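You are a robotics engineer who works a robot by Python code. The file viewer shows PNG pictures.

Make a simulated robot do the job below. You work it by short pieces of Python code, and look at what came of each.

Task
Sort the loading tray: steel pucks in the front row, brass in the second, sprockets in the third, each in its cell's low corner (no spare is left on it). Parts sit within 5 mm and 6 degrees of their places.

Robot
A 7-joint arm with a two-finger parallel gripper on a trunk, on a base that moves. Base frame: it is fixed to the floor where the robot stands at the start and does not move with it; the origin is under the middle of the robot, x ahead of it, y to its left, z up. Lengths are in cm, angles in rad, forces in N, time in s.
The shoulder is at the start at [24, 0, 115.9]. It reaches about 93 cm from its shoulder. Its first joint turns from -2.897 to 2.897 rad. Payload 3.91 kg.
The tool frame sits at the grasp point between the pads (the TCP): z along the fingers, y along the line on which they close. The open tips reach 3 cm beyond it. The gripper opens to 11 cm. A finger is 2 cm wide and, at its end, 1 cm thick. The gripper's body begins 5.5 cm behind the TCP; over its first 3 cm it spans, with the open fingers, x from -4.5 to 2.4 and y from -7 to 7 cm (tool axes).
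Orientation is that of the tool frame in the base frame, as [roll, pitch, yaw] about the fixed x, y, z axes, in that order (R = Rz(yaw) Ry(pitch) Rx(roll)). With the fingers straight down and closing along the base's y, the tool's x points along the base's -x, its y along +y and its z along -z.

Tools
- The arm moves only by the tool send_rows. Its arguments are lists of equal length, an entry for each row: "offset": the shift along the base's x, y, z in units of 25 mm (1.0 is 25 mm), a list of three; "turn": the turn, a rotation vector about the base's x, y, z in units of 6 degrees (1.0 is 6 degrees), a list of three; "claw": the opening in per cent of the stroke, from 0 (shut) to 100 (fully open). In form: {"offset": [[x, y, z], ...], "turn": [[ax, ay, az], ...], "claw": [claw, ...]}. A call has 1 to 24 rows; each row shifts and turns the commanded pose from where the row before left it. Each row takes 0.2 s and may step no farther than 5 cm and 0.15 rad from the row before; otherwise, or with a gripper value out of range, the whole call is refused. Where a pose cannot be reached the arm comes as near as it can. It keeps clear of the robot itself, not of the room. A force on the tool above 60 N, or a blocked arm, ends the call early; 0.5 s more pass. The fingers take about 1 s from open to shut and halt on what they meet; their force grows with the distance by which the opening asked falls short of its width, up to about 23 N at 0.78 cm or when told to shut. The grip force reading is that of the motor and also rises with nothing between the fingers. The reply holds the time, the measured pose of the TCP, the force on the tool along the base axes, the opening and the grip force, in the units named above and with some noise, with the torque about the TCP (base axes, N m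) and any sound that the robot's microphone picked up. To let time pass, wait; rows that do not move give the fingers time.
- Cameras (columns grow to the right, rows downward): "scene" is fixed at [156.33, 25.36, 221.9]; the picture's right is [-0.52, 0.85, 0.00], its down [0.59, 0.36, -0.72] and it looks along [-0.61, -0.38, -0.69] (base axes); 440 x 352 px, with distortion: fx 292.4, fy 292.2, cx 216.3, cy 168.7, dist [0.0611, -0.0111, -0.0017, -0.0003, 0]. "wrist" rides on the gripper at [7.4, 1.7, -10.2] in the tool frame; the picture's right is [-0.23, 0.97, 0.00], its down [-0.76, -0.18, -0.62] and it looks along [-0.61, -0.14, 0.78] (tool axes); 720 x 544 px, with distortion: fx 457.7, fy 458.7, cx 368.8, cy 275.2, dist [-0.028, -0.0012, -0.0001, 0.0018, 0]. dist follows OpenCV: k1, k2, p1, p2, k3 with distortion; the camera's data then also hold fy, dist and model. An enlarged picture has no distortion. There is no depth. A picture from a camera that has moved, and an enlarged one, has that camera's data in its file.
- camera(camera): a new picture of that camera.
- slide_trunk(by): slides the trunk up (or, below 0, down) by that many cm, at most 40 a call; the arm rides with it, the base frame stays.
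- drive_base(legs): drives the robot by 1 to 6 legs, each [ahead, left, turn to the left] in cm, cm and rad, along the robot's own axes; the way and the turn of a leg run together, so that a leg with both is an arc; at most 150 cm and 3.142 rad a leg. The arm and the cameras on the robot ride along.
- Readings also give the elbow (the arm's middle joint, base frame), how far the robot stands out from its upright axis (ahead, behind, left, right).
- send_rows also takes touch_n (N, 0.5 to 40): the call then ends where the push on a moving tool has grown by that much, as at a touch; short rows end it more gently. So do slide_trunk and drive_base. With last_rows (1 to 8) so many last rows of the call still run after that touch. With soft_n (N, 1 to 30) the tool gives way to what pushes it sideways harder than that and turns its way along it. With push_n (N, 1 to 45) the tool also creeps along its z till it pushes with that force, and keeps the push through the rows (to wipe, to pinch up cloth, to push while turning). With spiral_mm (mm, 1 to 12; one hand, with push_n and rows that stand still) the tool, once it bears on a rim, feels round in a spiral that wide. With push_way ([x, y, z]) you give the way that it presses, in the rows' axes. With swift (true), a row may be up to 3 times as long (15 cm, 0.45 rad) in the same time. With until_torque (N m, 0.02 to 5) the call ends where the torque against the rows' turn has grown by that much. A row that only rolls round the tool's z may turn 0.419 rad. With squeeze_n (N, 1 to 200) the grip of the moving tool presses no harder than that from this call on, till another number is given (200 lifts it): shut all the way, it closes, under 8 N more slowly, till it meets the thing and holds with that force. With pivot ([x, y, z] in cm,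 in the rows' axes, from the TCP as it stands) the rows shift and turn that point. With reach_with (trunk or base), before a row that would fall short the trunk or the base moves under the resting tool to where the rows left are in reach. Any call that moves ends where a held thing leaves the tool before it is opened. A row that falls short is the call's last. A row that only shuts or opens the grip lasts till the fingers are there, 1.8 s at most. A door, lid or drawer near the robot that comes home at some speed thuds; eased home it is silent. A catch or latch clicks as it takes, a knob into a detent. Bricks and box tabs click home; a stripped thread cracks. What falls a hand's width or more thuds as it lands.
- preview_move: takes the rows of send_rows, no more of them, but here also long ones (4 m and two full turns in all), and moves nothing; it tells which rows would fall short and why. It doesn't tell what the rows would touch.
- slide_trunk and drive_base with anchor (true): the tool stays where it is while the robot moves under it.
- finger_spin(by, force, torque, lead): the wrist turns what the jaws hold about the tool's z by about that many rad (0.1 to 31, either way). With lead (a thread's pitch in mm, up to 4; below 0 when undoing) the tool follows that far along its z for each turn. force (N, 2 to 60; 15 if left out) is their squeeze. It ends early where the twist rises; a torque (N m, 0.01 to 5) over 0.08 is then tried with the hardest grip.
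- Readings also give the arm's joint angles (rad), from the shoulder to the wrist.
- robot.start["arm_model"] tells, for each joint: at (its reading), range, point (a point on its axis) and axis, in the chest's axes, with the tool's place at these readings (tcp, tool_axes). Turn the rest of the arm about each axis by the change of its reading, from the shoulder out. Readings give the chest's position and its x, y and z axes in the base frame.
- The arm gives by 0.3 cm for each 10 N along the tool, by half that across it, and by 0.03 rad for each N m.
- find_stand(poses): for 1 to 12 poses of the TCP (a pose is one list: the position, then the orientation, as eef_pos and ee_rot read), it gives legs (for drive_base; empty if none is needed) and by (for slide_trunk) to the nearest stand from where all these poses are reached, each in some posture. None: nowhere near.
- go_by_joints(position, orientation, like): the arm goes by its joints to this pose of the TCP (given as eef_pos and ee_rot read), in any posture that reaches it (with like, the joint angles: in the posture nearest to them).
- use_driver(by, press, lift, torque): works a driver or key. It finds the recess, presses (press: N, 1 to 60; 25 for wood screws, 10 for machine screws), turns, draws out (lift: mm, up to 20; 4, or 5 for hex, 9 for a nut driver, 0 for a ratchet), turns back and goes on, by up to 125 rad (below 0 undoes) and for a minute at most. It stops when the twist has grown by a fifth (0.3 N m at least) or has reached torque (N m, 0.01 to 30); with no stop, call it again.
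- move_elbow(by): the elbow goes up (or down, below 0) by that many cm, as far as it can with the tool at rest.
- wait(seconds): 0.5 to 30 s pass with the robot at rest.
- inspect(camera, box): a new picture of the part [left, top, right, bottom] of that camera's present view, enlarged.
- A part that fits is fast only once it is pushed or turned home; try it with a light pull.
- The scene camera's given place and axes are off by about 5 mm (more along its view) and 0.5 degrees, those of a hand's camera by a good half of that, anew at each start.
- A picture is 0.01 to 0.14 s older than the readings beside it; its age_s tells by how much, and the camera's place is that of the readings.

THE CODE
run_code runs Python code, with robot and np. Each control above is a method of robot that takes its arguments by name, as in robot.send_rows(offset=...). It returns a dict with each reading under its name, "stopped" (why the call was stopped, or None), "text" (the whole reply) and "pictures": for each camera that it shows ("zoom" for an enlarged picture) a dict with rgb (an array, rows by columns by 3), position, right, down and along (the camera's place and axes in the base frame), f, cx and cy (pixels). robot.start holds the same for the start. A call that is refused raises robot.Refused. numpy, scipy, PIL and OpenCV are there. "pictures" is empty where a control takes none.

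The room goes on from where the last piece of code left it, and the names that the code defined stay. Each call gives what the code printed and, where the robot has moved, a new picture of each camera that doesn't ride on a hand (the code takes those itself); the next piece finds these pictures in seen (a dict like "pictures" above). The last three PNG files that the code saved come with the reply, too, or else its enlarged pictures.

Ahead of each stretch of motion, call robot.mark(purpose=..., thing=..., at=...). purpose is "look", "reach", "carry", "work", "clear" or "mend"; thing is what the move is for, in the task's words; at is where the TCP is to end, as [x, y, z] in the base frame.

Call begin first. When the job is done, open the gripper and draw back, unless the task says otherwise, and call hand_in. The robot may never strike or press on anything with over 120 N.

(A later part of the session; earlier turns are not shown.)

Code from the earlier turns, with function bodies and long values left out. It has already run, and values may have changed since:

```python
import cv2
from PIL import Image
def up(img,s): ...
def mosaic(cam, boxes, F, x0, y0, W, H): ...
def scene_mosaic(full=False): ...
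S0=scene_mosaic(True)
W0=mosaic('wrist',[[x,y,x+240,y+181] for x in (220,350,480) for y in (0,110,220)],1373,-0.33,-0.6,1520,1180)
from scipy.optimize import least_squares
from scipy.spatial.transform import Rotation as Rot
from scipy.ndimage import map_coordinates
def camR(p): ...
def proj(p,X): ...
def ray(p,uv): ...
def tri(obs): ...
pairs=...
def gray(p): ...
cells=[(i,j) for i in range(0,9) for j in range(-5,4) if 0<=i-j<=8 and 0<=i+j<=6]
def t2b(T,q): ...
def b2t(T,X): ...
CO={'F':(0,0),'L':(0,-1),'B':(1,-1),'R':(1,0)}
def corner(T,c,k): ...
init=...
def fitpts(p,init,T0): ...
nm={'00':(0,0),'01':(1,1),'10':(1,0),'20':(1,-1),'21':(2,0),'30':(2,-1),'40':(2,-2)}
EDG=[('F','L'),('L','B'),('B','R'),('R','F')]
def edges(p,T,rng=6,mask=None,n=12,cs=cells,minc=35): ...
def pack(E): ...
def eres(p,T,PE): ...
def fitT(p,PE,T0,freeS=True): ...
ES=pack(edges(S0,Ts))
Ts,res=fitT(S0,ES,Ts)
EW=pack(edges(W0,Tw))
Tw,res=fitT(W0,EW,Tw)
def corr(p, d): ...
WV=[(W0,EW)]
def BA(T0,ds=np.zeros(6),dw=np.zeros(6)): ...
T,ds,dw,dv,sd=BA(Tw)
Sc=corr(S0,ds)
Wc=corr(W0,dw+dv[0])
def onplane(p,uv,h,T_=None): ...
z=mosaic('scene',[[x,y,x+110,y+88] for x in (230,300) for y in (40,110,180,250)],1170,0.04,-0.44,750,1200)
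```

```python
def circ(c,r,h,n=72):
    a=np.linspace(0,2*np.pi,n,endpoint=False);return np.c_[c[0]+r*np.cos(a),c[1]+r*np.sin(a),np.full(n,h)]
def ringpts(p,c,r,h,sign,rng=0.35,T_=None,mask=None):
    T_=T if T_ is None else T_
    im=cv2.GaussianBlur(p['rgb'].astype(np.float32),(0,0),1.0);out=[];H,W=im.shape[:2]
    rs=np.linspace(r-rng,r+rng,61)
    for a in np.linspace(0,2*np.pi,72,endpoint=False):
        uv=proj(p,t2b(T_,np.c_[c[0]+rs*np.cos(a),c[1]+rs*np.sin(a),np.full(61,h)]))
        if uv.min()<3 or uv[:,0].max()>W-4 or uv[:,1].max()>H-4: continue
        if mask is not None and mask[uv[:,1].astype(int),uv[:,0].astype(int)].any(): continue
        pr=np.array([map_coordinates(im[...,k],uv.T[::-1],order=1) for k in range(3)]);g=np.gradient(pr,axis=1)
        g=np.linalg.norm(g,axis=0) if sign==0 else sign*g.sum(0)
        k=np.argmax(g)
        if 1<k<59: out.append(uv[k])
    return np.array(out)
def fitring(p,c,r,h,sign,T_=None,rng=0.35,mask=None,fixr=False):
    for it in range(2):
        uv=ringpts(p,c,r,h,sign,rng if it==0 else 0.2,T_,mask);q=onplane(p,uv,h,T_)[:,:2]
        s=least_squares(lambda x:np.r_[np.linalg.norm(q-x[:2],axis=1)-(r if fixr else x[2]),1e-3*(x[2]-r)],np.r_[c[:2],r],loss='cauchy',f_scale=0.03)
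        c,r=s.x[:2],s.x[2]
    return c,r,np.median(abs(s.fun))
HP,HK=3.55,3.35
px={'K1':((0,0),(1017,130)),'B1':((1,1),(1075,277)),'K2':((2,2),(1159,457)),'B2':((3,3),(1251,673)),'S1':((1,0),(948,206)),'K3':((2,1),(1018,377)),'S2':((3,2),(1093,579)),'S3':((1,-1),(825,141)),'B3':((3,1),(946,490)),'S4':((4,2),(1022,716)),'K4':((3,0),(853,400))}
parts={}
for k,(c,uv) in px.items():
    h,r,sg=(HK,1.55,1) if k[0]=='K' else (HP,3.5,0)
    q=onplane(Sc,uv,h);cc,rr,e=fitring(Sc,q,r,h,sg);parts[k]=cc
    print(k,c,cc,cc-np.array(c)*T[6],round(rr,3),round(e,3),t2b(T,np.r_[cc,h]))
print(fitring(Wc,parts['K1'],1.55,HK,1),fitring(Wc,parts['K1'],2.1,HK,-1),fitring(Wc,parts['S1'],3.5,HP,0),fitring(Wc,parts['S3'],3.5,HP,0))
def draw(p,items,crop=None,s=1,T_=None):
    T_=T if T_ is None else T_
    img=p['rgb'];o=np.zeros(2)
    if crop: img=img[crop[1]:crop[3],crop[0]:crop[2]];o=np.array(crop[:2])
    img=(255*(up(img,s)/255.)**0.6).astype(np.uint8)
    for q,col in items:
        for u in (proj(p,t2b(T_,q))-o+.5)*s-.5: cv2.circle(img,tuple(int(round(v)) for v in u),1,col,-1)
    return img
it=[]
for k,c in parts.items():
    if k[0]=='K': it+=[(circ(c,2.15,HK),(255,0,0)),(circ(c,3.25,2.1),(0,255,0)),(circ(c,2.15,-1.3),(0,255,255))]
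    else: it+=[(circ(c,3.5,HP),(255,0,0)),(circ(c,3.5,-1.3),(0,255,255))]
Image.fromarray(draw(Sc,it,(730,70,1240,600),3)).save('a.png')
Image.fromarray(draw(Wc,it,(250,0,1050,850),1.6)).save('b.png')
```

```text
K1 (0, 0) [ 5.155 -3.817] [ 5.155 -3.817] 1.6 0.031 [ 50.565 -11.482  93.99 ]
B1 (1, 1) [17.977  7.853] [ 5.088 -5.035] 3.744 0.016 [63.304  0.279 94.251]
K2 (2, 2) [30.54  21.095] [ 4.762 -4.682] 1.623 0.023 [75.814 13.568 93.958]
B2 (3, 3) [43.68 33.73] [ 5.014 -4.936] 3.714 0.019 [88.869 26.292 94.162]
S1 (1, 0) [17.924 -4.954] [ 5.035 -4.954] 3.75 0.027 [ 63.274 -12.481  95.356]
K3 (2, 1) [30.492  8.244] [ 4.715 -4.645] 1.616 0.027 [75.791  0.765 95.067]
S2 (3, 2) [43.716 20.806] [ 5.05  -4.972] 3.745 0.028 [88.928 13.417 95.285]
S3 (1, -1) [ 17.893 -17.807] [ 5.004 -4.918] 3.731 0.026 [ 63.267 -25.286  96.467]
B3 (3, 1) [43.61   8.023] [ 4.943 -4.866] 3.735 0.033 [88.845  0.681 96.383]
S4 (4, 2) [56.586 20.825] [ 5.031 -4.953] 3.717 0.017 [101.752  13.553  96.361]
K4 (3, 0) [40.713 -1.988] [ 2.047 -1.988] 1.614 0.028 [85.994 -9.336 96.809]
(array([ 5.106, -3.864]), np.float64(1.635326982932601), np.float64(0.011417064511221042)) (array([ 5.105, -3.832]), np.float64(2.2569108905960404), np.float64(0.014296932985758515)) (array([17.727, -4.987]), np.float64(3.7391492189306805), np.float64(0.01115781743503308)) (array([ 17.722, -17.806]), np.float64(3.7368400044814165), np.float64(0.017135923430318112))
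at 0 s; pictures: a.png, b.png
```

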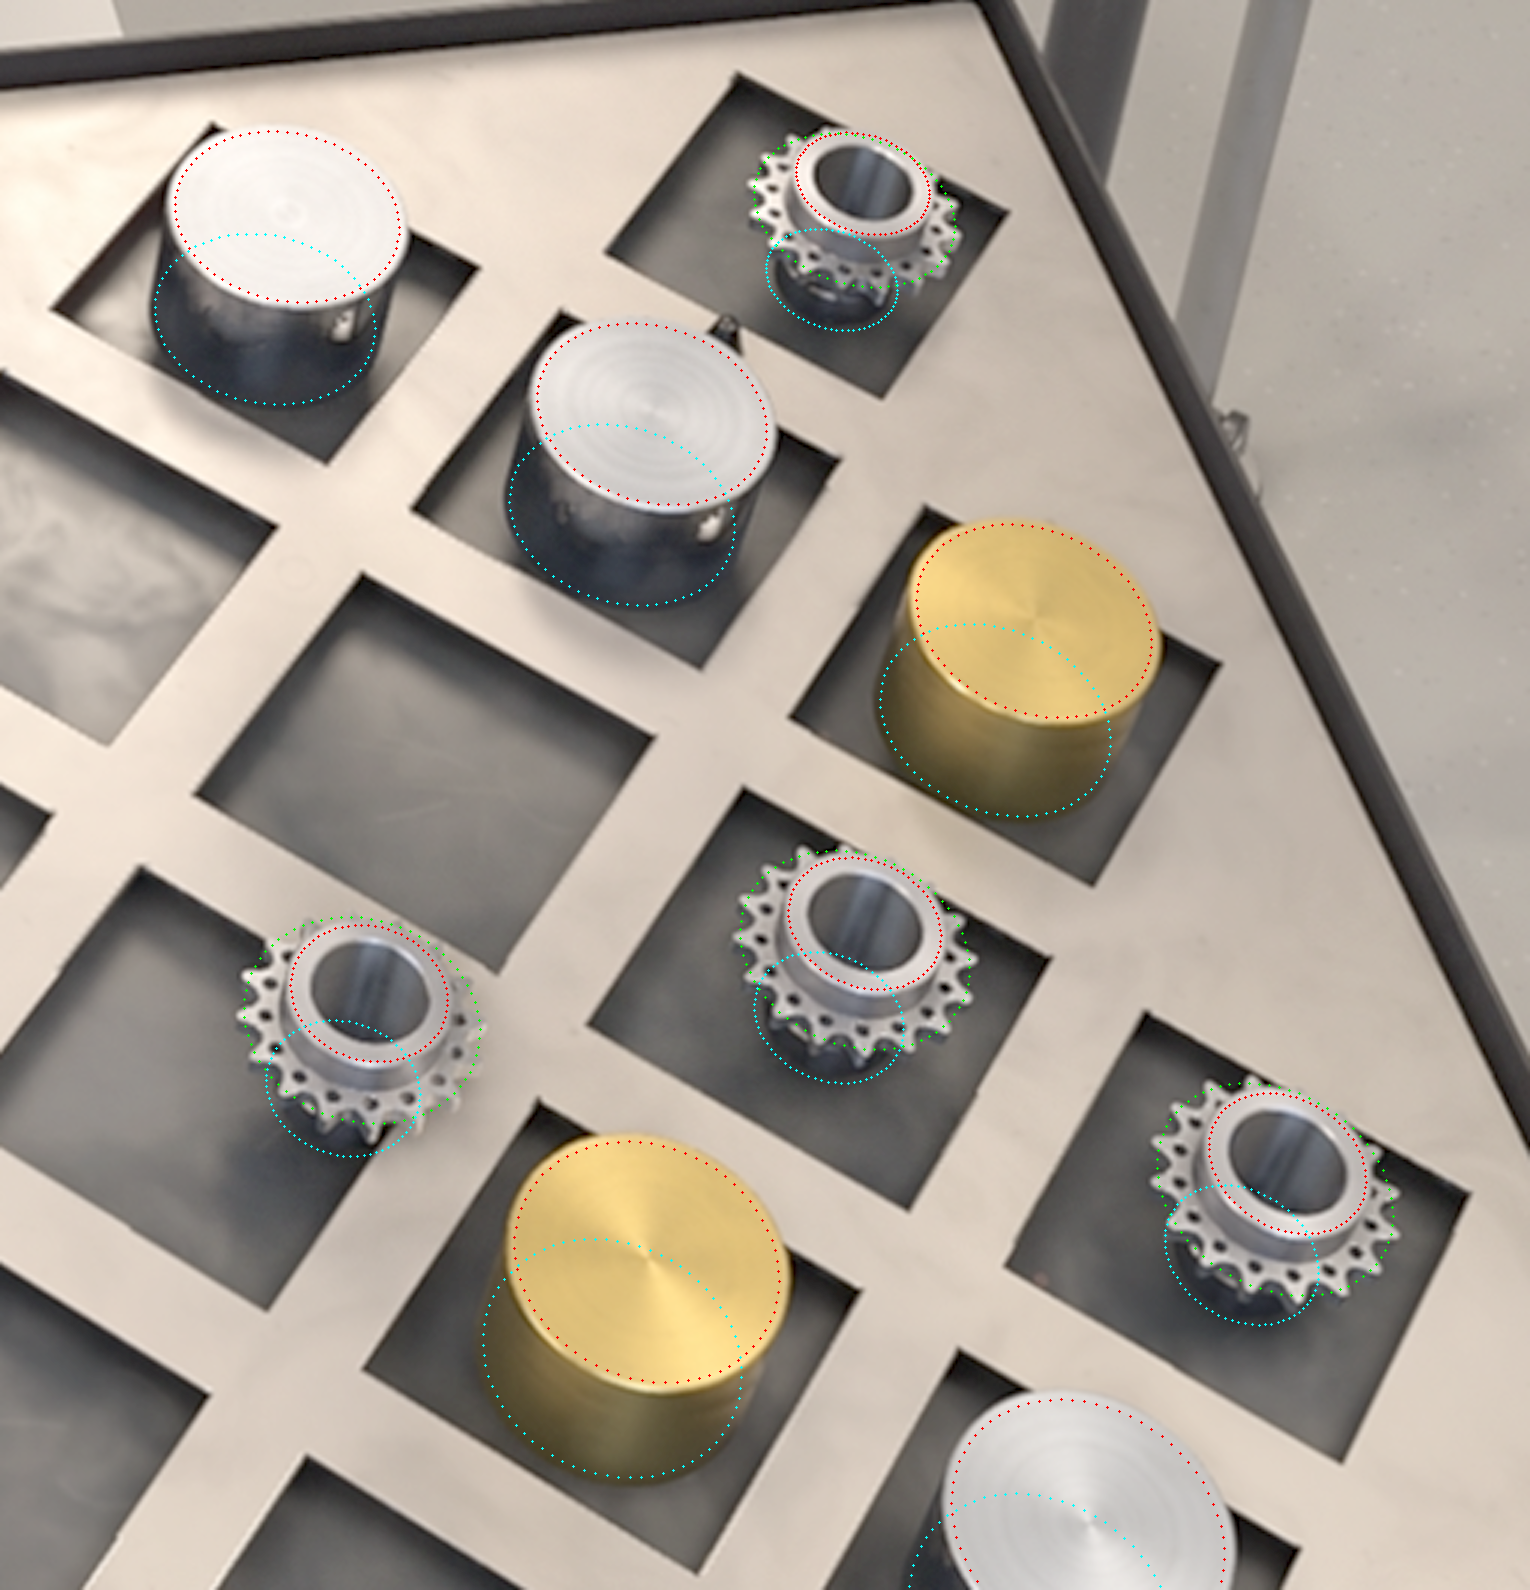

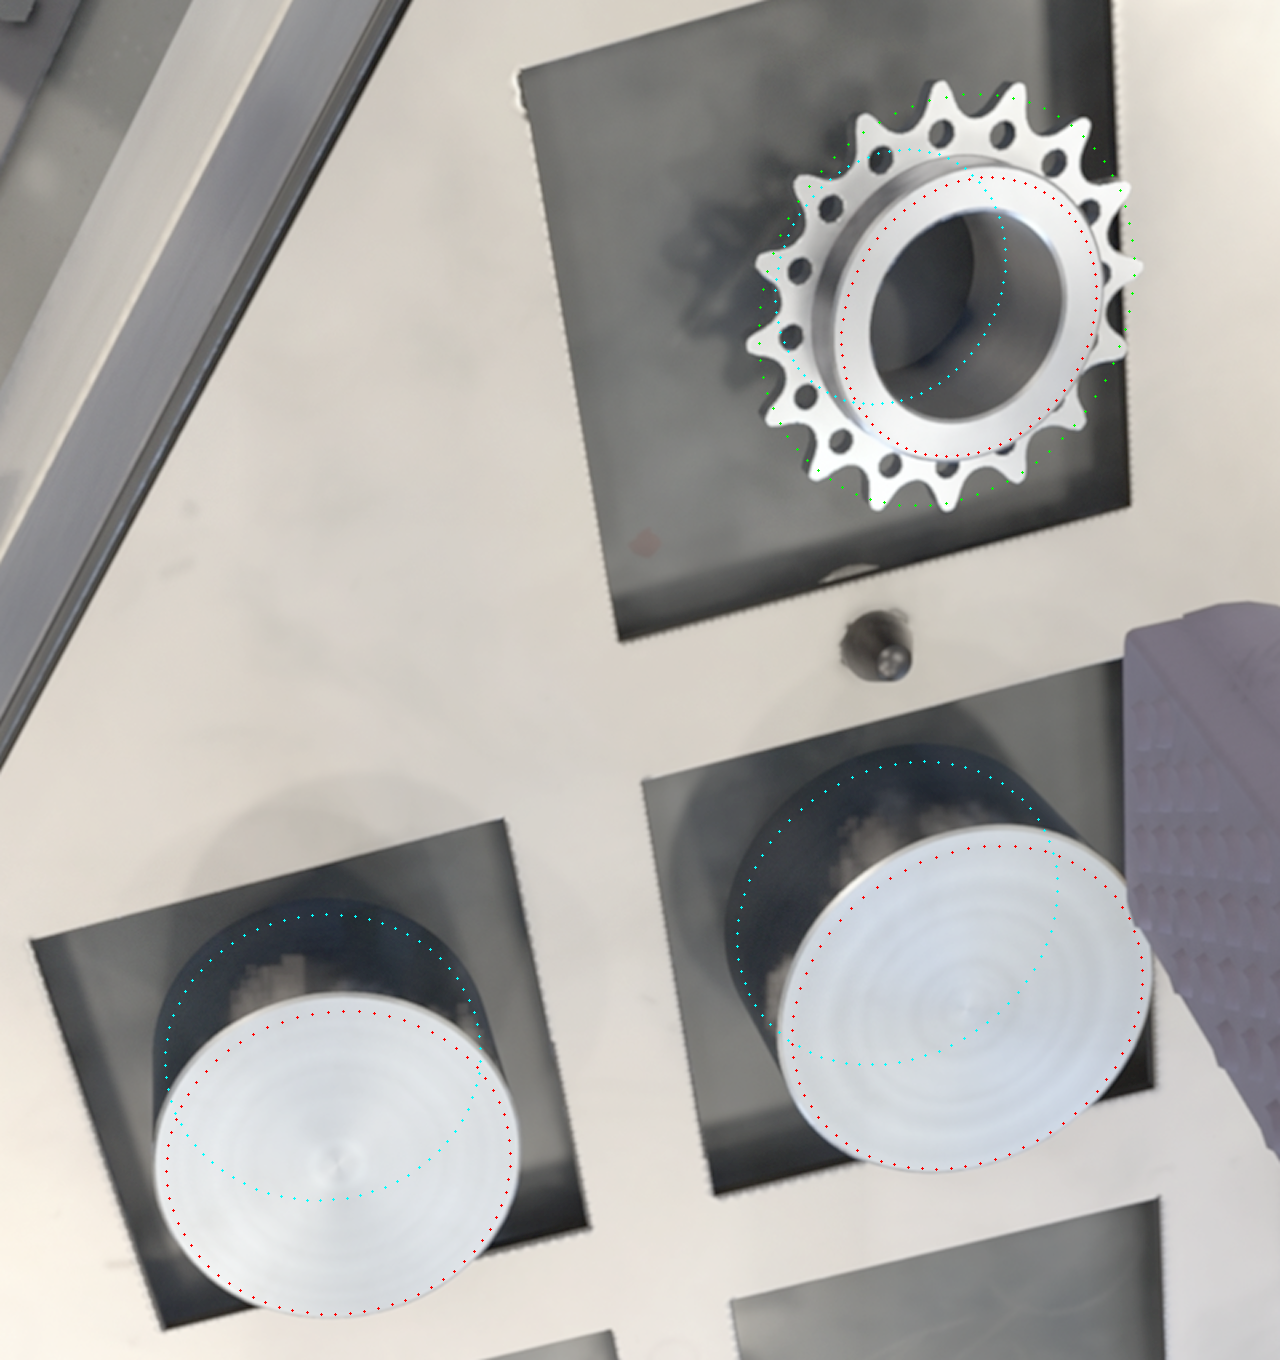

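```python
HP=3.45;HK=3.32
AM=robot.start['arm_model'];q0=np.array(AM['at']);RG=np.array(AM['range']);PT=np.array(AM['point']);AX=np.array(AM['axis']);AX/=np.linalg.norm(AX,axis=1,keepdims=True)
def fk(q):
    R=np.eye(3);t=np.zeros(3);pts=[]
    for i in range(7):
        pts.append(R@PT[i]+t)
        Ri=Rot.from_rotvec(AX[i]*(q[i]-q0[i])).as_matrix()
        t=R@(PT[i]-Ri@PT[i])+t;R=R@Ri
    return R@np.array(AM['tcp'])+t,R@np.array(AM['tool_axes']).T,np.array(pts)
def Rtool(yaw):
    return Rot.from_rotvec(T[3:6]).as_matrix()@Rot.from_euler('z',np.radians(yaw)).as_matrix()@np.diag([-1.,1,-1])
def pose(q,yaw): return list(t2b(T,q))+list(Rot.from_matrix(Rtool(yaw)).as_euler('xyz'))
print(np.linalg.norm(PT[3]-PT[1]),np.linalg.norm(PT[5]-PT[3]))
for k,c in parts.items():
    wr=t2b(T,np.r_[c,4+20.5]);print(k,wr,np.linalg.norm(wr-[24,0,115.9]))
for yaw in (0,-45):
    r=robot.find_stand(poses=[pose(np.r_[c,4],yaw) for c in parts.values()]+[pose(np.r_[parts['S4'],12],yaw)])
    print(yaw,r)
print(robot.find_stand(poses=[pose(np.r_[c,4],0) for k,c in parts.items() if k!='S4']))
```

```text
36.17523047611445 36.17438873014996
K1 [ 48.784  -9.659 114.986] 26.615429338885573
B1 [ 61.539   2.084 115.049] 37.60680323510616
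K2 [ 74.033  15.39  114.954] 52.355308988375725
B2 [ 87.104  28.097 114.96 ] 69.08314177091961
S1 [ 61.51  -10.676 116.154] 39.00050057783353
K3 [ 74.01    2.587 116.063] 50.07671432272142
S2 [ 87.164  15.222 116.082] 64.97199256531593
S3 [ 61.502 -23.481 117.264] 44.267673456546824
B3 [ 87.081   2.485 117.181] 63.142548127539705
S4 [ 99.988  15.357 117.158] 77.53429471564375
K4 [ 84.213  -7.514 117.805] 60.70961394744904
0 {'stopped': None, 'text': 'legs: [[22.5, 30.0, 0.0]]\nby: 0.0', 'legs': [[22.5, 30.0, 0.0]], 'by': 0.0, 'pictures': {}}
-45 {'stopped': None, 'text': 'legs: [[22.5, 30.0, 0.0]]\nby: 0.0', 'legs': [[22.5, 30.0, 0.0]], 'by': 0.0, 'pictures': {}}
{'stopped': None, 'text': 'legs: [[7.5, 15.0, 0.0]]\nby: 0.0', 'legs': [[7.5, 15.0, 0.0]], 'by': 0.0, 'pictures': {}}
at 0 s; pictures: scene
```

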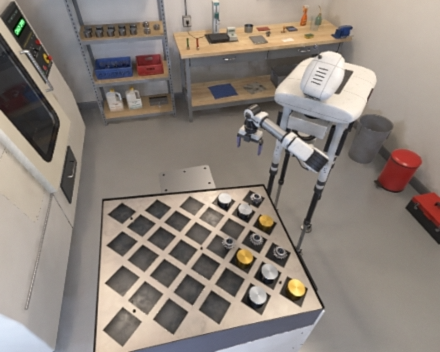

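```python
def show(r):
    print({k:r[k] for k in r if k not in('pictures','text','chest axes','chest position','stands out','trunk travel left (down, up)')})
robot.mark(purpose='reach',thing='sprocket',at=[51,-8,122.9])
r=robot.drive_base(legs=[[12.5,30,-0.35]]);print(r['text'])
def wpic(F=686.):
    r=robot.camera(camera='wrist');p=r['pictures']['wrist']
    K=np.array([[p['f'],0,p['cx']],[0,p['fy'],p['cy']],[0,0,1]]);s=F/p['f']
    K2=np.array([[F,0,p['cx']*s],[0,F,p['cy']*s],[0,0,1]])
    m1,m2=cv2.initUndistortRectifyMap(K,p['dist'],None,K2,(int(720*s),int(544*s)),cv2.CV_32FC1)
    q=dict(p);q.update(rgb=cv2.remap(p['rgb'],m1,m2,cv2.INTER_CUBIC),f=F,cx=K2[0,2],cy=K2[1,2]);return q,r
W1,r1=wpic(1373.)
print(r1['text'])
Image.fromarray(up(W1['rgb'],0.6)).save('a.png')
```

```text
t: 3.0
eef_pos: [52.82, -8.75, 122.87]
ee_rot: [3.14, 0.0, 2.788]
ft_force: [0.1, 0.7, -0.3]
ft_torque: [0.0, -0.02, -0.01]
finger_gap: 11.02
grasp_force: 0.1
joint angles: [-0.527, 2.058, 0.962, 2.129, 0.829, 1.752, 1.312]
elbow: [70.63, 21.27, 134.75]
trunk travel left (down, up): [-67.4, 0.9]
robot x, y, heading: [17.61, 27.27, -0.353]
stands out: [59.5, 34.0, 34.0, 34.0]
chest position: [30.51, 22.37, 115.8]
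chest axes: [[0.9381, -0.3464, 0.0002], [0.3464, 0.9381, 0.0002], [-0.0002, -0.0001, 1.0]]
taken
at 3 s; pictures: scene, a.png
```

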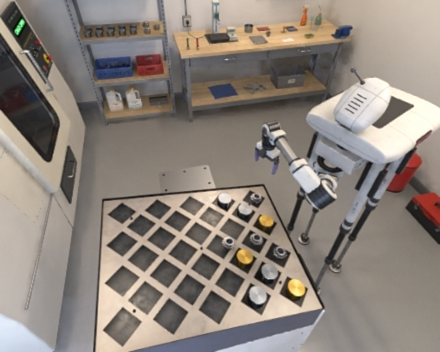

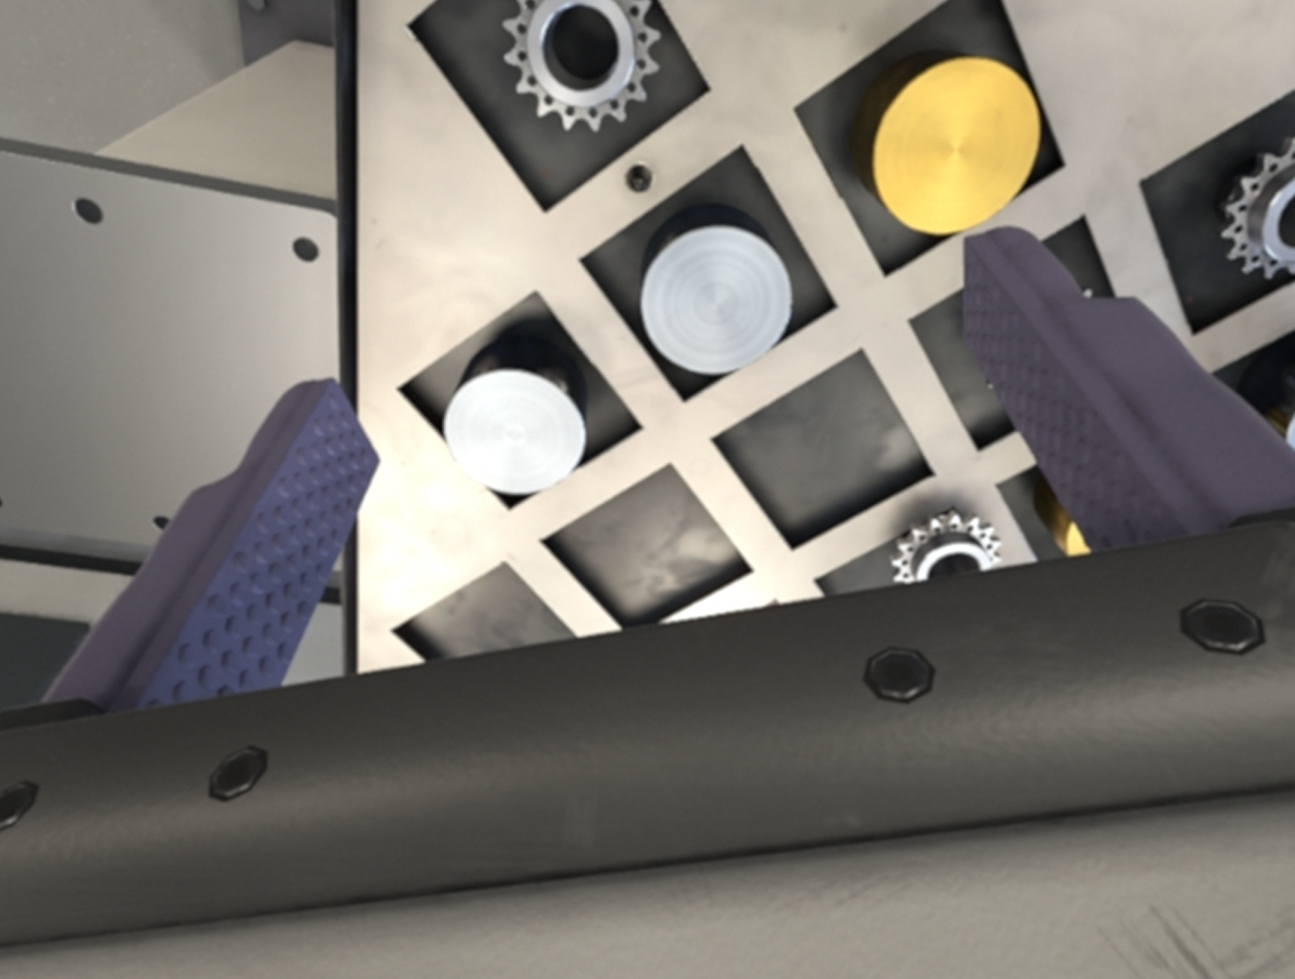

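```python
def mosaic(cam,boxes,F,x0,y0,W,H):
    acc=np.zeros((H,W,3),np.float32);wt=np.zeros((H,W),np.float32);ps=[]
    for b in boxes:
        p=robot.inspect(camera=cam,box=b)['pictures']['zoom'];ps.append([p[k] for k in('position','right','down','along')])
        s=F/p['f']
        M=np.array([[s,0,-s*p['cx']-x0*F],[0,s,-s*p['cy']-y0*F]])
        h,w_=p['rgb'].shape[:2]
        m=np.minimum.outer(np.minimum(np.arange(h),h-1-np.arange(h)),np.minimum(np.arange(w_),w_-1-np.arange(w_))).astype(np.float32)
        m=np.clip(m-2,0,20)
        mm=cv2.warpAffine(m,M,(W,H))
        acc+=cv2.warpAffine(p['rgb'].astype(np.float32),M,(W,H),flags=cv2.INTER_CUBIC)*mm[...,None];wt+=mm
    img=np.clip(acc/np.maximum(wt,1e-6)[...,None],0,255).astype(np.uint8)
    m=np.mean(ps,0)
    return dict(rgb=img,position=m[0],right=m[1],down=m[2],along=m[3],f=F,cx=-x0*F,cy=-y0*F,sd=np.std(ps,0))
def wmos(): return mosaic('wrist',[[x,y,x+260,y+196] for x in (0,230,460) for y in (0,180)],1373,-0.81,-0.6,2180,1180)
W1=wmos();print(W1['sd'],W1['position'])
def tool(r): return np.array(r['eef_pos'],float),Rot.from_euler('xyz',r['ee_rot']).as_matrix()
for rr,p in((robot.start,W0),(r,W1)):
    P_,R_=tool(rr);print((p['position']-P_)@R_,'\n',camR(p)@R_)
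P_,R_=tool(r)
img=draw(corr(W1,dw),[(np.array([corner(T,c,k) for k in CO]),(255,0,0)) for c in cells])
for x in(-1,1):
    for y in(-5.51,5.51):
        u=proj(W1,P_+R_@[x,y,3]);u2=proj(corr(W1,dw),P_+R_@[x,y,3]);print(x,y,u,u2)
        cv2.circle(img,tuple(int(v) for v in u),3,(0,255,0),-1);cv2.circle(img,tuple(int(v) for v in u2),3,(255,255,0),-1)
for c in cells:
    for k in CO: cv2.circle(img,tuple(int(v) for v in proj(corr(W1,dw),t2b(T,corner(T,c,k)))),4,(255,0,0),-1)
Image.fromarray(img).save('a.png');last=r
```

```text
[[0. 0. 0.]
 [0. 0. 0.]
 [0. 0. 0.]
 [0. 0. 0.]] [ 46.46  -4.34 132.95]
[  7.498   1.798 -10.174] 
 [[-0.228  0.974 -0.001]
 [-0.763 -0.179 -0.621]
 [-0.604 -0.141  0.784]]
[  7.494   1.951 -10.077] 
 [[-0.227  0.974  0.   ]
 [-0.762 -0.177 -0.623]
 [-0.607 -0.142  0.782]]
-1 -5.51 [666.608 793.759] [675.983 786.69 ]
-1 5.51 [1610.304  610.078] [1616.561  600.499]
1 -5.51 [590.109 654.014] [599.912 647.401]
1 5.51 [1608.919  438.033] [1615.418  428.643]
at 3 s; pictures: none, as the robot has not moved
```

View /workdir/runs/start0/a.png

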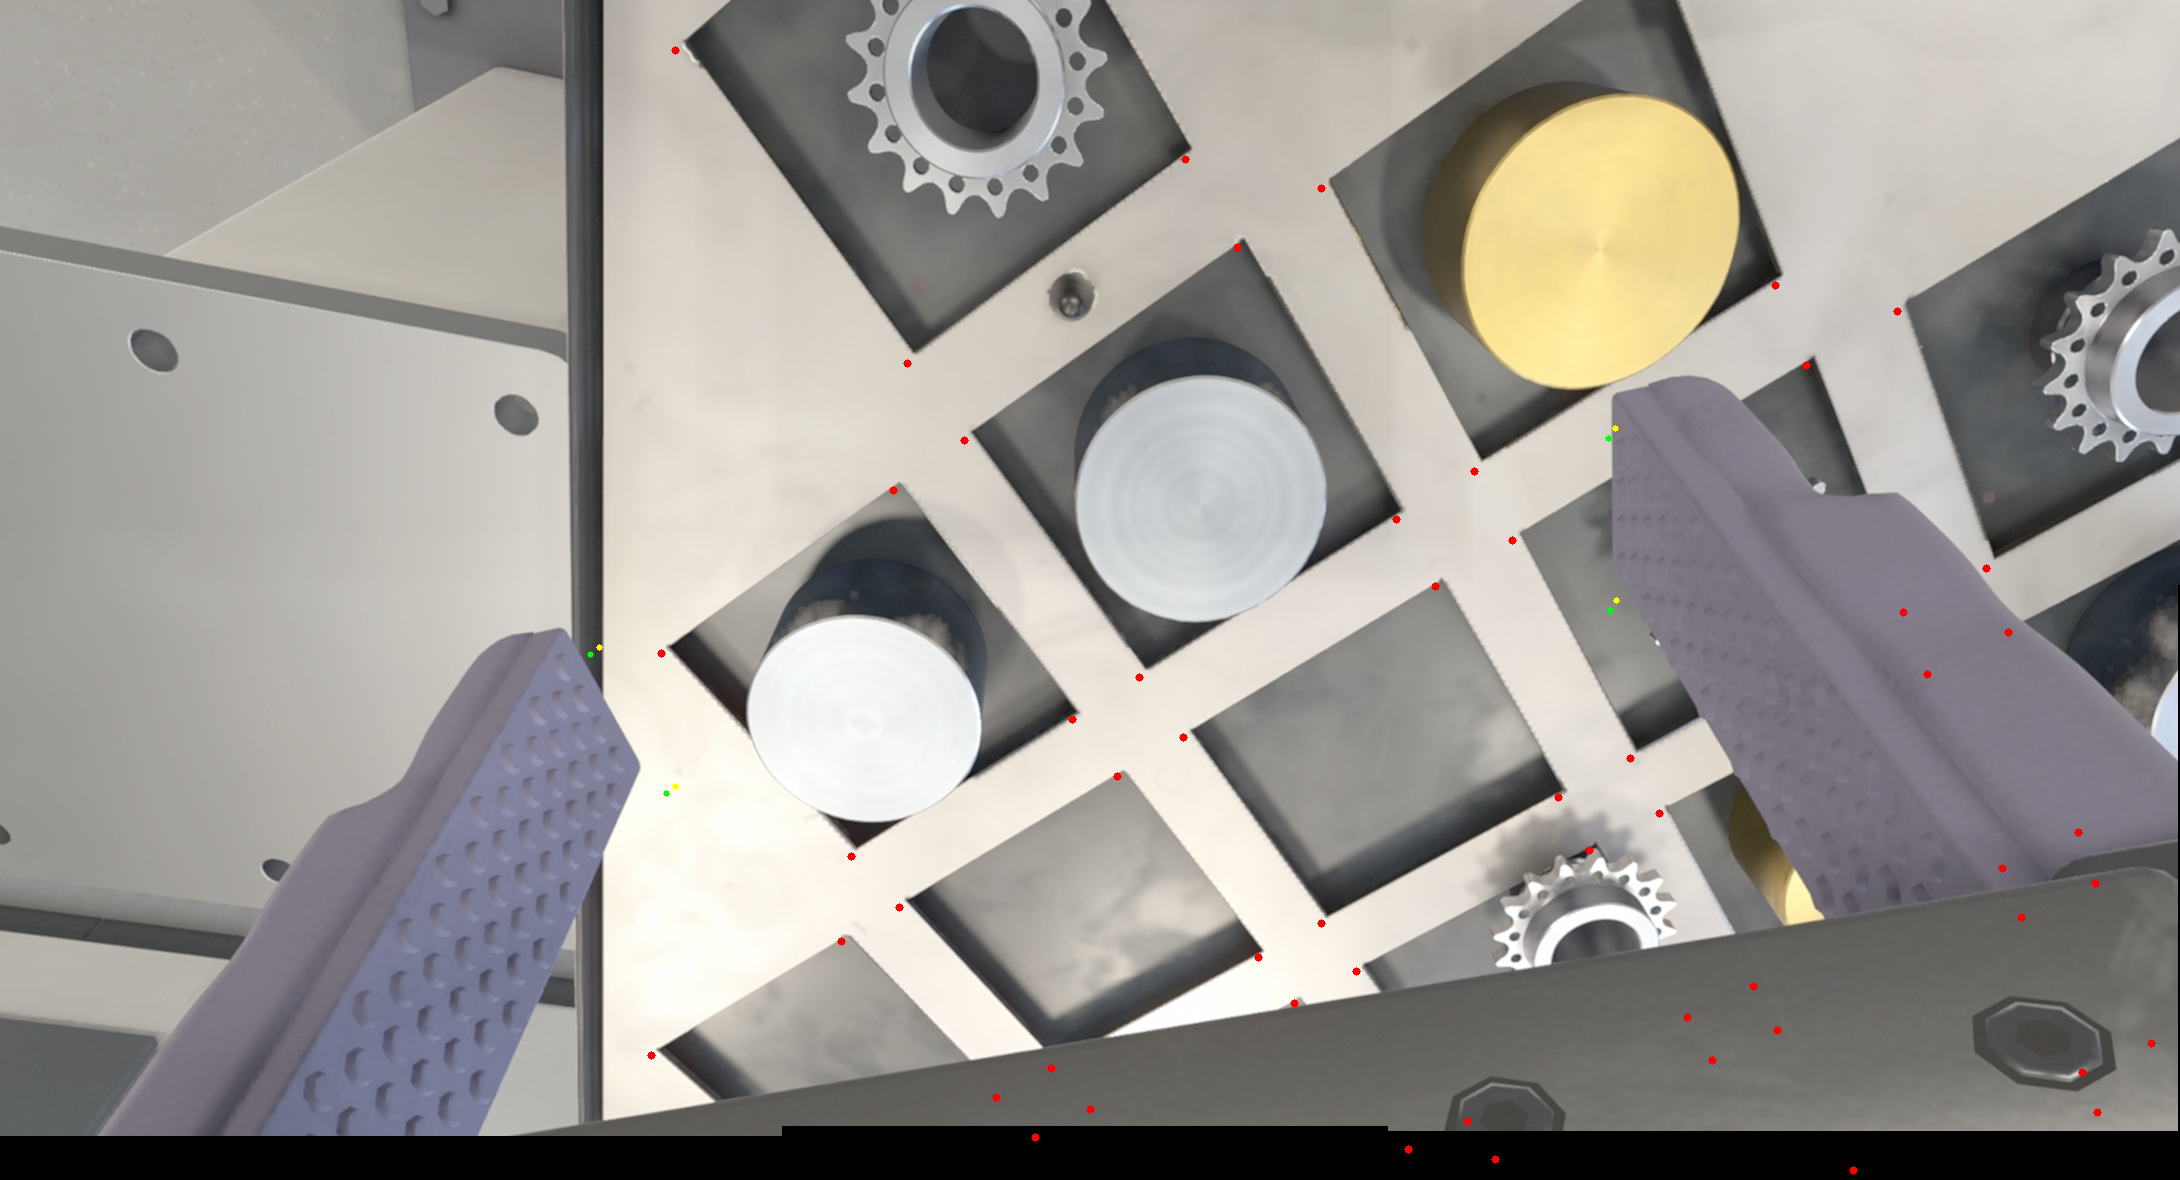

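```python
cnt=[0]
def save(img):
    cnt[0]+=1;Image.fromarray(img).save('p%03d.png'%cnt[0])
def gmask(p):
    im=cv2.GaussianBlur(p['rgb'],(0,0),2).astype(int)
    m=((im[...,2]-im[...,1]>7)&(im[...,0]-im[...,1]>-3)&(im.mean(2)<140)&(im.mean(2)>35)).astype(np.uint8)
    m=cv2.dilate(cv2.morphologyEx(m,cv2.MORPH_OPEN,np.ones((15,15))),np.ones((41,41)))
    cv2.fillPoly(m,[np.array([[0,1185],[2040,850],[2060,830],[2180,810],[2180,1185]])],1)
    return m>0
def pnp(p,E,d0,T_=None):
    T_=T if T_ is None else T_
    rob=lambda r:np.sign(r)*np.sqrt(np.log1p(r*r))
    d=d0
    for sc in(8,1):
        d=least_squares(lambda d:np.r_[rob(eres(corr(p,d),T_,E)/sc),(d-d0)[:3]/.5,(d-d0)[3:]/.01],d,x_scale='jac').x
    return d
def locate(p,add=True):
    m=gmask(p);p['mask']=m
    E=pack(edges(corr(p,dw),T,25,m));d=pnp(p,E,dw)
    E=pack(edges(corr(p,d),T,5,m,n=20));d=pnp(p,E,dw);e=eres(corr(p,d),T,E)
    E=tuple(a[abs(e)<3] for a in E)
    print('pnp',len(e),len(E[0]),np.round(np.median(abs(e)),2),d[:3],d[3:]*1000)
    if add: WV.append((p,E))
    return corr(p,d)
W1c=locate(W1)
T,ds,dw,dv,sd=BA(T,ds,dw);print(T,ds,dw,dv,sd,sep='\n')
CT=dict(position=np.array([7.4,1.7,-10.2]),right=np.array([-.2275,.9738,0]),down=np.array([-.7625,-.178,-.622]),along=np.array([-.6057,-.1415,.783]),f=W1['f'],cx=W1['cx'],cy=W1['cy'])
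for c in(CT,corr(CT,dw)):
    for uv in[(561,626),(641,768),(1613,393),(1614,568)]:
        d=ray(c,uv);print(c['position']+d*(3-c['position'][2])/d[2])
for k in('S1','S3','B1'): print(k,fitring(W1c,parts[k],3.73,HP,0),fitring(corr(S0,ds),parts[k],3.73,HP,0))
print(fitring(W1c,parts['K1'],1.63,HK,1),fitring(corr(S0,ds),parts['K1'],1.63,HK,1),fitring(corr(W0,dw+dv[0]),parts['K1'],1.63,HK,1))
```

```text
pnp 554 547 0.45 [-0.306  0.299 -0.028] [-3.842 -0.141  3.349]
[46.032 -7.841 89.615 -0.087 -0.085  0.007 12.946 10.095]
[ 0.255  0.564 -0.837 -0.001  0.003 -0.006]
[ 0.057  0.301  0.131 -0.004  0.     0.002]
[[ 0.015 -0.022  0.011  0.001  0.     0.   ]
 [-0.014  0.026 -0.01  -0.001  0.     0.   ]]
[0.222 0.188 0.319 0.002 0.002 0.003 0.053 0.041]
[ 1.28  -5.965  3.   ]
[-0.711 -5.95   3.   ]
[1.335 5.338 3.   ]
[-0.629  5.336  3.   ]
[ 0.867 -6.043  3.   ]
[-1.146 -6.034  3.   ]
[0.904 5.353 3.   ]
[-1.082  5.35   3.   ]
S1 (array([17.595, -5.195]), np.float64(3.7819279652335847), np.float64(0.011400742181198353)) (array([17.901, -5.001]), np.float64(3.7738303414671757), np.float64(0.028379969667989613))
S3 (array([ 17.588, -18.129]), np.float64(3.7589632324638176), np.float64(0.01755503281751869)) (array([ 17.874, -17.928]), np.float64(3.752314217101571), np.float64(0.024374902629429762))
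B1 (array([17.743,  7.702]), np.float64(3.732245829921494), np.float64(0.01095656290875402)) (array([17.96 ,  7.869]), np.float64(3.7661219063507576), np.float64(0.01986479834513455))
(array([ 4.848, -4.047]), np.float64(1.6541951725828847), np.float64(0.009996565280392167)) (array([ 5.137, -3.844]), np.float64(1.6062076042105857), np.float64(0.029170890505782587)) (array([ 5.144, -3.872]), np.float64(1.6462762473465986), np.float64(0.011783727098261698))
at 3 s; pictures: none, as the robot has not moved
```

```python
TIPS=[(11.02,[(561,626),(641,768),(1613,393),(1614,568)])]
def tipres(dw):
    c=corr(CT,dw);o=[]
    for g,uv in TIPS:
        d=ray(c,np.array(uv,float));q=c['position']+d*((3-c['position'][2])/d[:,2])[:,None]
        o+=[q[:,0].mean()/.05,q[:,1].mean()/.05,(q[2:,1].mean()-q[:2,1].mean()-g)/.1,(q[2:,0].mean()-q[:2,0].mean())/.05]
    return np.array(o)
def BA(T0,ds,dw):
    nv=len(WV)
    def f(x):
        t=x[:8];ds=x[8:14];dw=x[14:20]
        rob=lambda r:np.sign(r)*np.sqrt(np.log1p(r*r))
        o=[rob(eres(corr(S0,ds),t,ES)/0.7)*0.7,ds[:3]/[.5,.5,.8],ds[3:]/0.008,dw[:3]/.3,dw[3:]/0.005,tipres(dw)]
        for k,(p,E) in enumerate(WV):
            dv=x[20+6*k:26+6*k]
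            o+=[eres(corr(p,dw+dv),t,E)/2.0,dv[:3]/(0.2 if k==0 else 0.06),dv[3:]/0.002]
        return np.concatenate(o)
    r=least_squares(f,np.r_[T0,ds,dw,np.zeros(6*nv)],x_scale='jac')
    sd=np.sqrt(np.diag(np.linalg.inv(r.jac.T@r.jac)))
    return r.x[:8],r.x[8:14],r.x[14:20],r.x[20:].reshape(-1,6),sd[:8]
T,ds,dw,dv,sd=BA(T,ds,dw);print(T,ds,dw,dv,sd,tipres(dw),sep='\n')
def cam2tool(p,mount):
    R=camR(p).T@camR(mount);return p['position']-R@mount['position'],R
cmdP,cmdR=cam2tool(W1,CT);cmdC=100.;print(cmdP,tool(last)[0])
def curve(pts,rad):
    pts=[np.array(p,float) for p in pts];out=[pts[0]]
    for i in range(1,len(pts)-1):
        a,b,c=pts[i-1:i+2];la,lc=np.linalg.norm(a-b),np.linalg.norm(c-b)
        A=b+(a-b)/la*min(rad,la*(1 if i==1 else .5));C=b+(c-b)/lc*min(rad,lc*(1 if i==len(pts)-2 else .5))
        out+=[(1-t)**2*A+2*t*(1-t)*b+t*t*C for t in np.linspace(0,1,20)]
    return np.array(out+[pts[-1]])
def plan(pts,R=None,claw=None,step=3.5,rad=3.,nmin=3,cw=(0,1)):
    c=curve([cmdP]+list(pts),rad);s=np.r_[0,np.cumsum(np.linalg.norm(np.diff(c,axis=0),axis=1))]
    rv=np.zeros(3) if R is None else Rot.from_matrix(R@cmdR.T).as_rotvec()
    n=int(max(nmin,np.ceil(s[-1]*1.5/step),np.ceil(np.linalg.norm(rv)*1.5/.12)));n=min(n,22)
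    t=np.linspace(0,1,n+1);u=t*t*(3-2*t)
    P=np.array([np.interp(u*s[-1],s,c[:,k]) for k in range(3)]).T
    cl=cmdC if claw is None else claw
    return dict(offset=(np.diff(P,axis=0)/2.5).tolist(),turn=(np.diff(u)[:,None]*np.degrees(rv)/6).tolist(),claw=[float(cmdC+(cl-cmdC)*np.clip((x-cw[0])/(cw[1]-cw[0]),0,1)) for x in u[1:]])
def still(rows,n,claw=None):
    for i in range(n):
        rows['offset'].append([0,0,0]);rows['turn'].append([0,0,0]);rows['claw'].append(float(rows['claw'][-1] if claw is None else claw))
    return rows
def send(rows,**kw):
    global cmdP,cmdR,cmdC,last
    r=robot.send_rows(**rows,**kw);last=r
    cmdP=cmdP+2.5*np.sum(rows['offset'],0);cmdR=Rot.from_rotvec(np.radians(6*np.sum(rows['turn'],0))).as_matrix()@cmdR;cmdC=rows['claw'][-1]
    show(r);print('cmd',cmdP,'err',r['eef_pos']-cmdP)
    if r['stopped']: print(r['text']);raise RuntimeError(r['stopped'])
    return r
Sc=corr(S0,ds)
for k,(c,uv) in px.items():
    h,r_,sg=(HK,1.62,1) if k[0]=='K' else (HP,3.74,0)
    cc,rr,e=fitring(Sc,onplane(Sc,uv,h),r_,h,sg);parts[k]=cc;print(k,cc-np.array(c)*T[6],round(rr,3))
rows=plan([t2b(T,np.r_[parts['K1'],HK+3+3])],Rtool(-45),62,step=4.2)
print(len(rows['claw']),robot.preview_move(**rows)['text'])
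tour=[t2b(T,np.r_[parts[k],4.5]) for k in 'K1 S1 B1 S3 K3 B3 K2 S2 B2 S4 K4'.split()]
off=np.diff([cmdP]+tour,axis=0)/2.5
print(robot.preview_move(offset=off.tolist(),turn=[np.sum(rows['turn'],0).tolist()]+[[0,0,0]]*10,claw=[80]*11)['text'])
```

```text
[46.215 -7.464 89.376 -0.085 -0.087  0.005 12.901 10.066]
[ 0.176  0.586 -0.207 -0.004  0.005 -0.006]
[ 0.316  0.075  0.402 -0.005  0.001  0.005]
[[ 0.127 -0.107  0.105 -0.001 -0.001  0.   ]
 [-0.017  0.016 -0.012  0.     0.     0.   ]]
[0.137 0.131 0.255 0.003 0.003 0.003 0.064 0.05 ]
[ 0.18  -0.222  0.669  0.221]
[ 52.834  -8.491 122.761] [ 52.82  -8.75 122.87]
K1 [ 5.132 -3.831] 1.602
B1 [ 5.01  -5.057] 3.75
K2 [ 4.75  -4.691] 1.624
B2 [ 4.962 -4.935] 3.721
S1 [ 4.953 -4.988] 3.76
K3 [ 4.7   -4.658] 1.619
S2 [ 4.994 -4.98 ] 3.753
S3 [ 4.922 -4.963] 3.739
B3 [ 4.889 -4.888] 3.741
S4 [ 4.99  -4.963] 3.724
K4 [ 2.03  -2.002] 1.618
9 every row is in reach
would fall short: row 9, 10, 11 (row 9: joint 7 at its end (1 is at the shoulder); short by 7.8 cm and 0.0 rad; another posture of the arm reaches the last pose; with reach_with the robot looks for a place from which the rows are in reach)
at 3 s; pictures: scene
```

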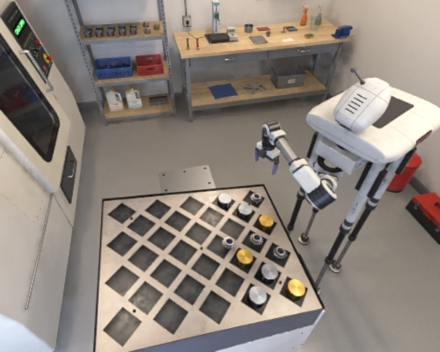

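```python
YAW=45
goal=t2b(T,np.r_[parts['K1'],HK+3+3])
rows=plan([goal],Rtool(YAW),60,step=4.2)
a=robot.preview_move(**rows)['text']
b=robot.preview_move(offset=off.tolist(),turn=[np.sum(rows['turn'],0).tolist()]+[[0,0,0]]*10,claw=[80]*11)['text']
print(len(rows['claw']),a,b)
if a==b=='every row is in reach':
    robot.mark(purpose='reach',thing='sprocket',at=goal.tolist())
    send(rows)
    W2=wmos();W2c=locate(W2);save(up(W2['rgb'],0.6))
    print(cam2tool(W2,CT)[0]-cmdP)
```

```text
15 every row is in reach every row is in reach
{'stopped': None, 't': 6.4, 'eef_pos': [50.58, -10.54, 99.49], 'ee_rot': [-3.024, -0.005, -2.356], 'ft_force': [-0.4, -0.7, 0.0], 'ft_torque': [-0.01, -0.03, 0.0], 'finger_gap': 6.63, 'grasp_force': 0.1, 'joint angles': [-0.367, 1.834, 1.517, 2.498, 1.489, 1.405, -0.14], 'elbow': [74.4, 15.95, 125.52], "joints allow a turn about the tool's z of": [3.142, -2.793], 'robot x, y, heading': [17.63, 27.3, -0.353]}
cmd [ 50.524 -10.453  99.394] err [ 0.056 -0.087  0.096]
pnp 154 145 0.66 [0.321 0.031 0.495] [-7.235  1.663  4.989]
[ 0.022 -0.013 -0.   ]
at 6 s; pictures: scene, p001.png
```

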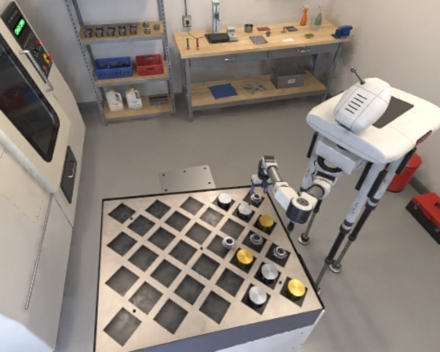

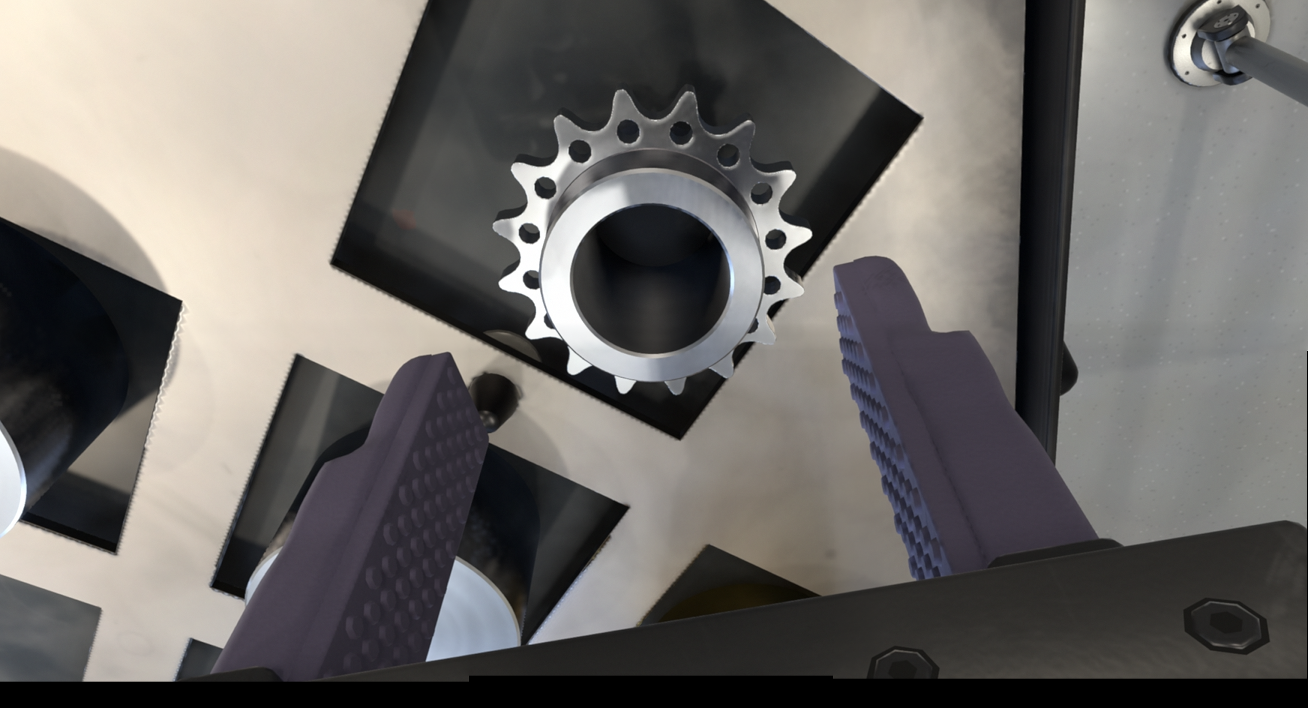

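```python
TIPS.append((6.63,[(746,586),(817,727),(1390,442),(1404,610)]))
print(tipres(dw));TIPS.pop()
T,ds,dw,dv,sd=BA(T,ds,dw);print(T,ds,dw,dv,sd,tipres(dw),sep='\n')
Sc=corr(S0,ds);V=[corr(p,dw+d) for (p,E),d in zip(WV,dv)]
for h in(3.2,3.3,3.4):
    print(h,[np.r_[fitring(v,parts['K1'],1.63,h,1)[:2]] for v in V+[Sc]])
print('hub',fitring(V[2],parts['K1'],2.28,3.27,0,rng=.12))
# the small holes give the height of the toothed disc
holes=np.array([(627,131),(680,132),(728,154),(761,193),(775,238),(580,151),(545,187),(529,233)])/.6+.33
h0=np.array([(839,83),(877,84),(909,101),(800,99),(769,130),(750,169),(745,210),(754,247),(775,275),(806,290)],float)
for h in(1.9,2.0,2.1,2.2,2.3,2.4):
    o=[]
    for v,hh in((V[2],holes),(V[0],h0)):
        q=onplane(v,hh,h)[:,:2];o.append(least_squares(lambda x:np.linalg.norm(q-x[:2],axis=1)-x[2],[5,-4,2.7]).x)
    print(h,o)
Pt,Rt=cam2tool(V[2],corr(CT,dw));print('tool in tray',b2t(T,Pt),b2t(T,cmdP),np.degrees(Rot.from_matrix(Rtool(YAW).T@Rt).as_rotvec()))
c=fitring(V[2],parts['K1'],1.63,3.3,1)[0]
save(draw(Sc,[(circ(c,1.9,-1.1,36),(0,255,255)),(circ(parts['S1'],3.75,-1.1,36),(0,255,255)),(circ(parts['B1'],3.75,-1.1,36),(0,255,255))],(860,80,1150,370),4))
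tg=[t2b(T,[T[6]*i+3.75,T[6]*j-3.75,z]) for i,j in((0,0),(1,1),(2,2),(3,3)) for z in(11,4,11)]
print(robot.preview_move(offset=(np.diff([cmdP]+tg,axis=0)/2.5).tolist(),turn=[[0,0,0]]*12,claw=[60]*12)['text'])
```

```text
[ 0.18  -0.222  0.669  0.221  0.533 -0.304  1.125 -0.205]
[46.189 -7.505 89.467 -0.086 -0.087  0.003 12.875 10.051]
[ 0.28   0.583  0.082 -0.003  0.005 -0.004]
[ 0.322  0.055  0.397 -0.006  0.     0.005]
[[ 0.157 -0.115  0.065 -0.    -0.001 -0.   ]
 [-0.024  0.012 -0.03   0.    -0.     0.   ]
 [-0.014  0.001  0.02  -0.001  0.001  0.   ]]
[0.087 0.073 0.136 0.002 0.002 0.003 0.038 0.03 ]
[ 0.284 -0.458  0.695  0.163]
3.2 [array([ 5.137, -3.824,  1.64 ]), array([ 5.148, -3.84 ,  1.646]), array([ 5.149, -3.858,  1.648]), array([ 5.015, -3.851,  1.601])]
3.3 [array([ 5.113, -3.854,  1.636]), array([ 5.146, -3.832,  1.642]), array([ 5.111, -3.881,  1.637]), array([ 5.111, -3.828,  1.599])]
3.4 [array([ 5.089, -3.884,  1.631]), array([ 5.144, -3.824,  1.638]), array([ 5.07 , -3.902,  1.627]), array([ 5.203, -3.807,  1.597])]
hub (array([ 5.104, -3.831]), np.float64(2.310416717599412), np.float64(0.01294262339250185))
1.9 [array([ 5.146, -3.812,  2.687]), array([ 5.134, -3.77 ,  2.677])]
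2.0 [array([ 5.11 , -3.832,  2.671]), array([ 5.112, -3.799,  2.67 ])]
2.1 [array([ 5.073, -3.853,  2.656]), array([ 5.089, -3.828,  2.663])]
2.2 [array([ 5.037, -3.874,  2.64 ]), array([ 5.067, -3.856,  2.657])]
2.3 [array([ 5.   , -3.895,  2.625]), array([ 5.045, -3.885,  2.65 ])]
2.4 [array([ 4.964, -3.915,  2.609]), array([ 5.023, -3.914,  2.644])]
tool in tray [ 5.2  -3.8   9.21] [ 5.156 -3.792  9.223] [-0.161  0.075  0.167]
would fall short: row 4, 5, 6, 7, 8 (row 4: joint 4 at its end (1 is at the shoulder); short by 13.7 cm and 0.0 rad; another posture of the arm reaches the last pose; with reach_with the robot looks for a place from which the rows are in reach)
at 6 s; pictures: scene, p002.png
```

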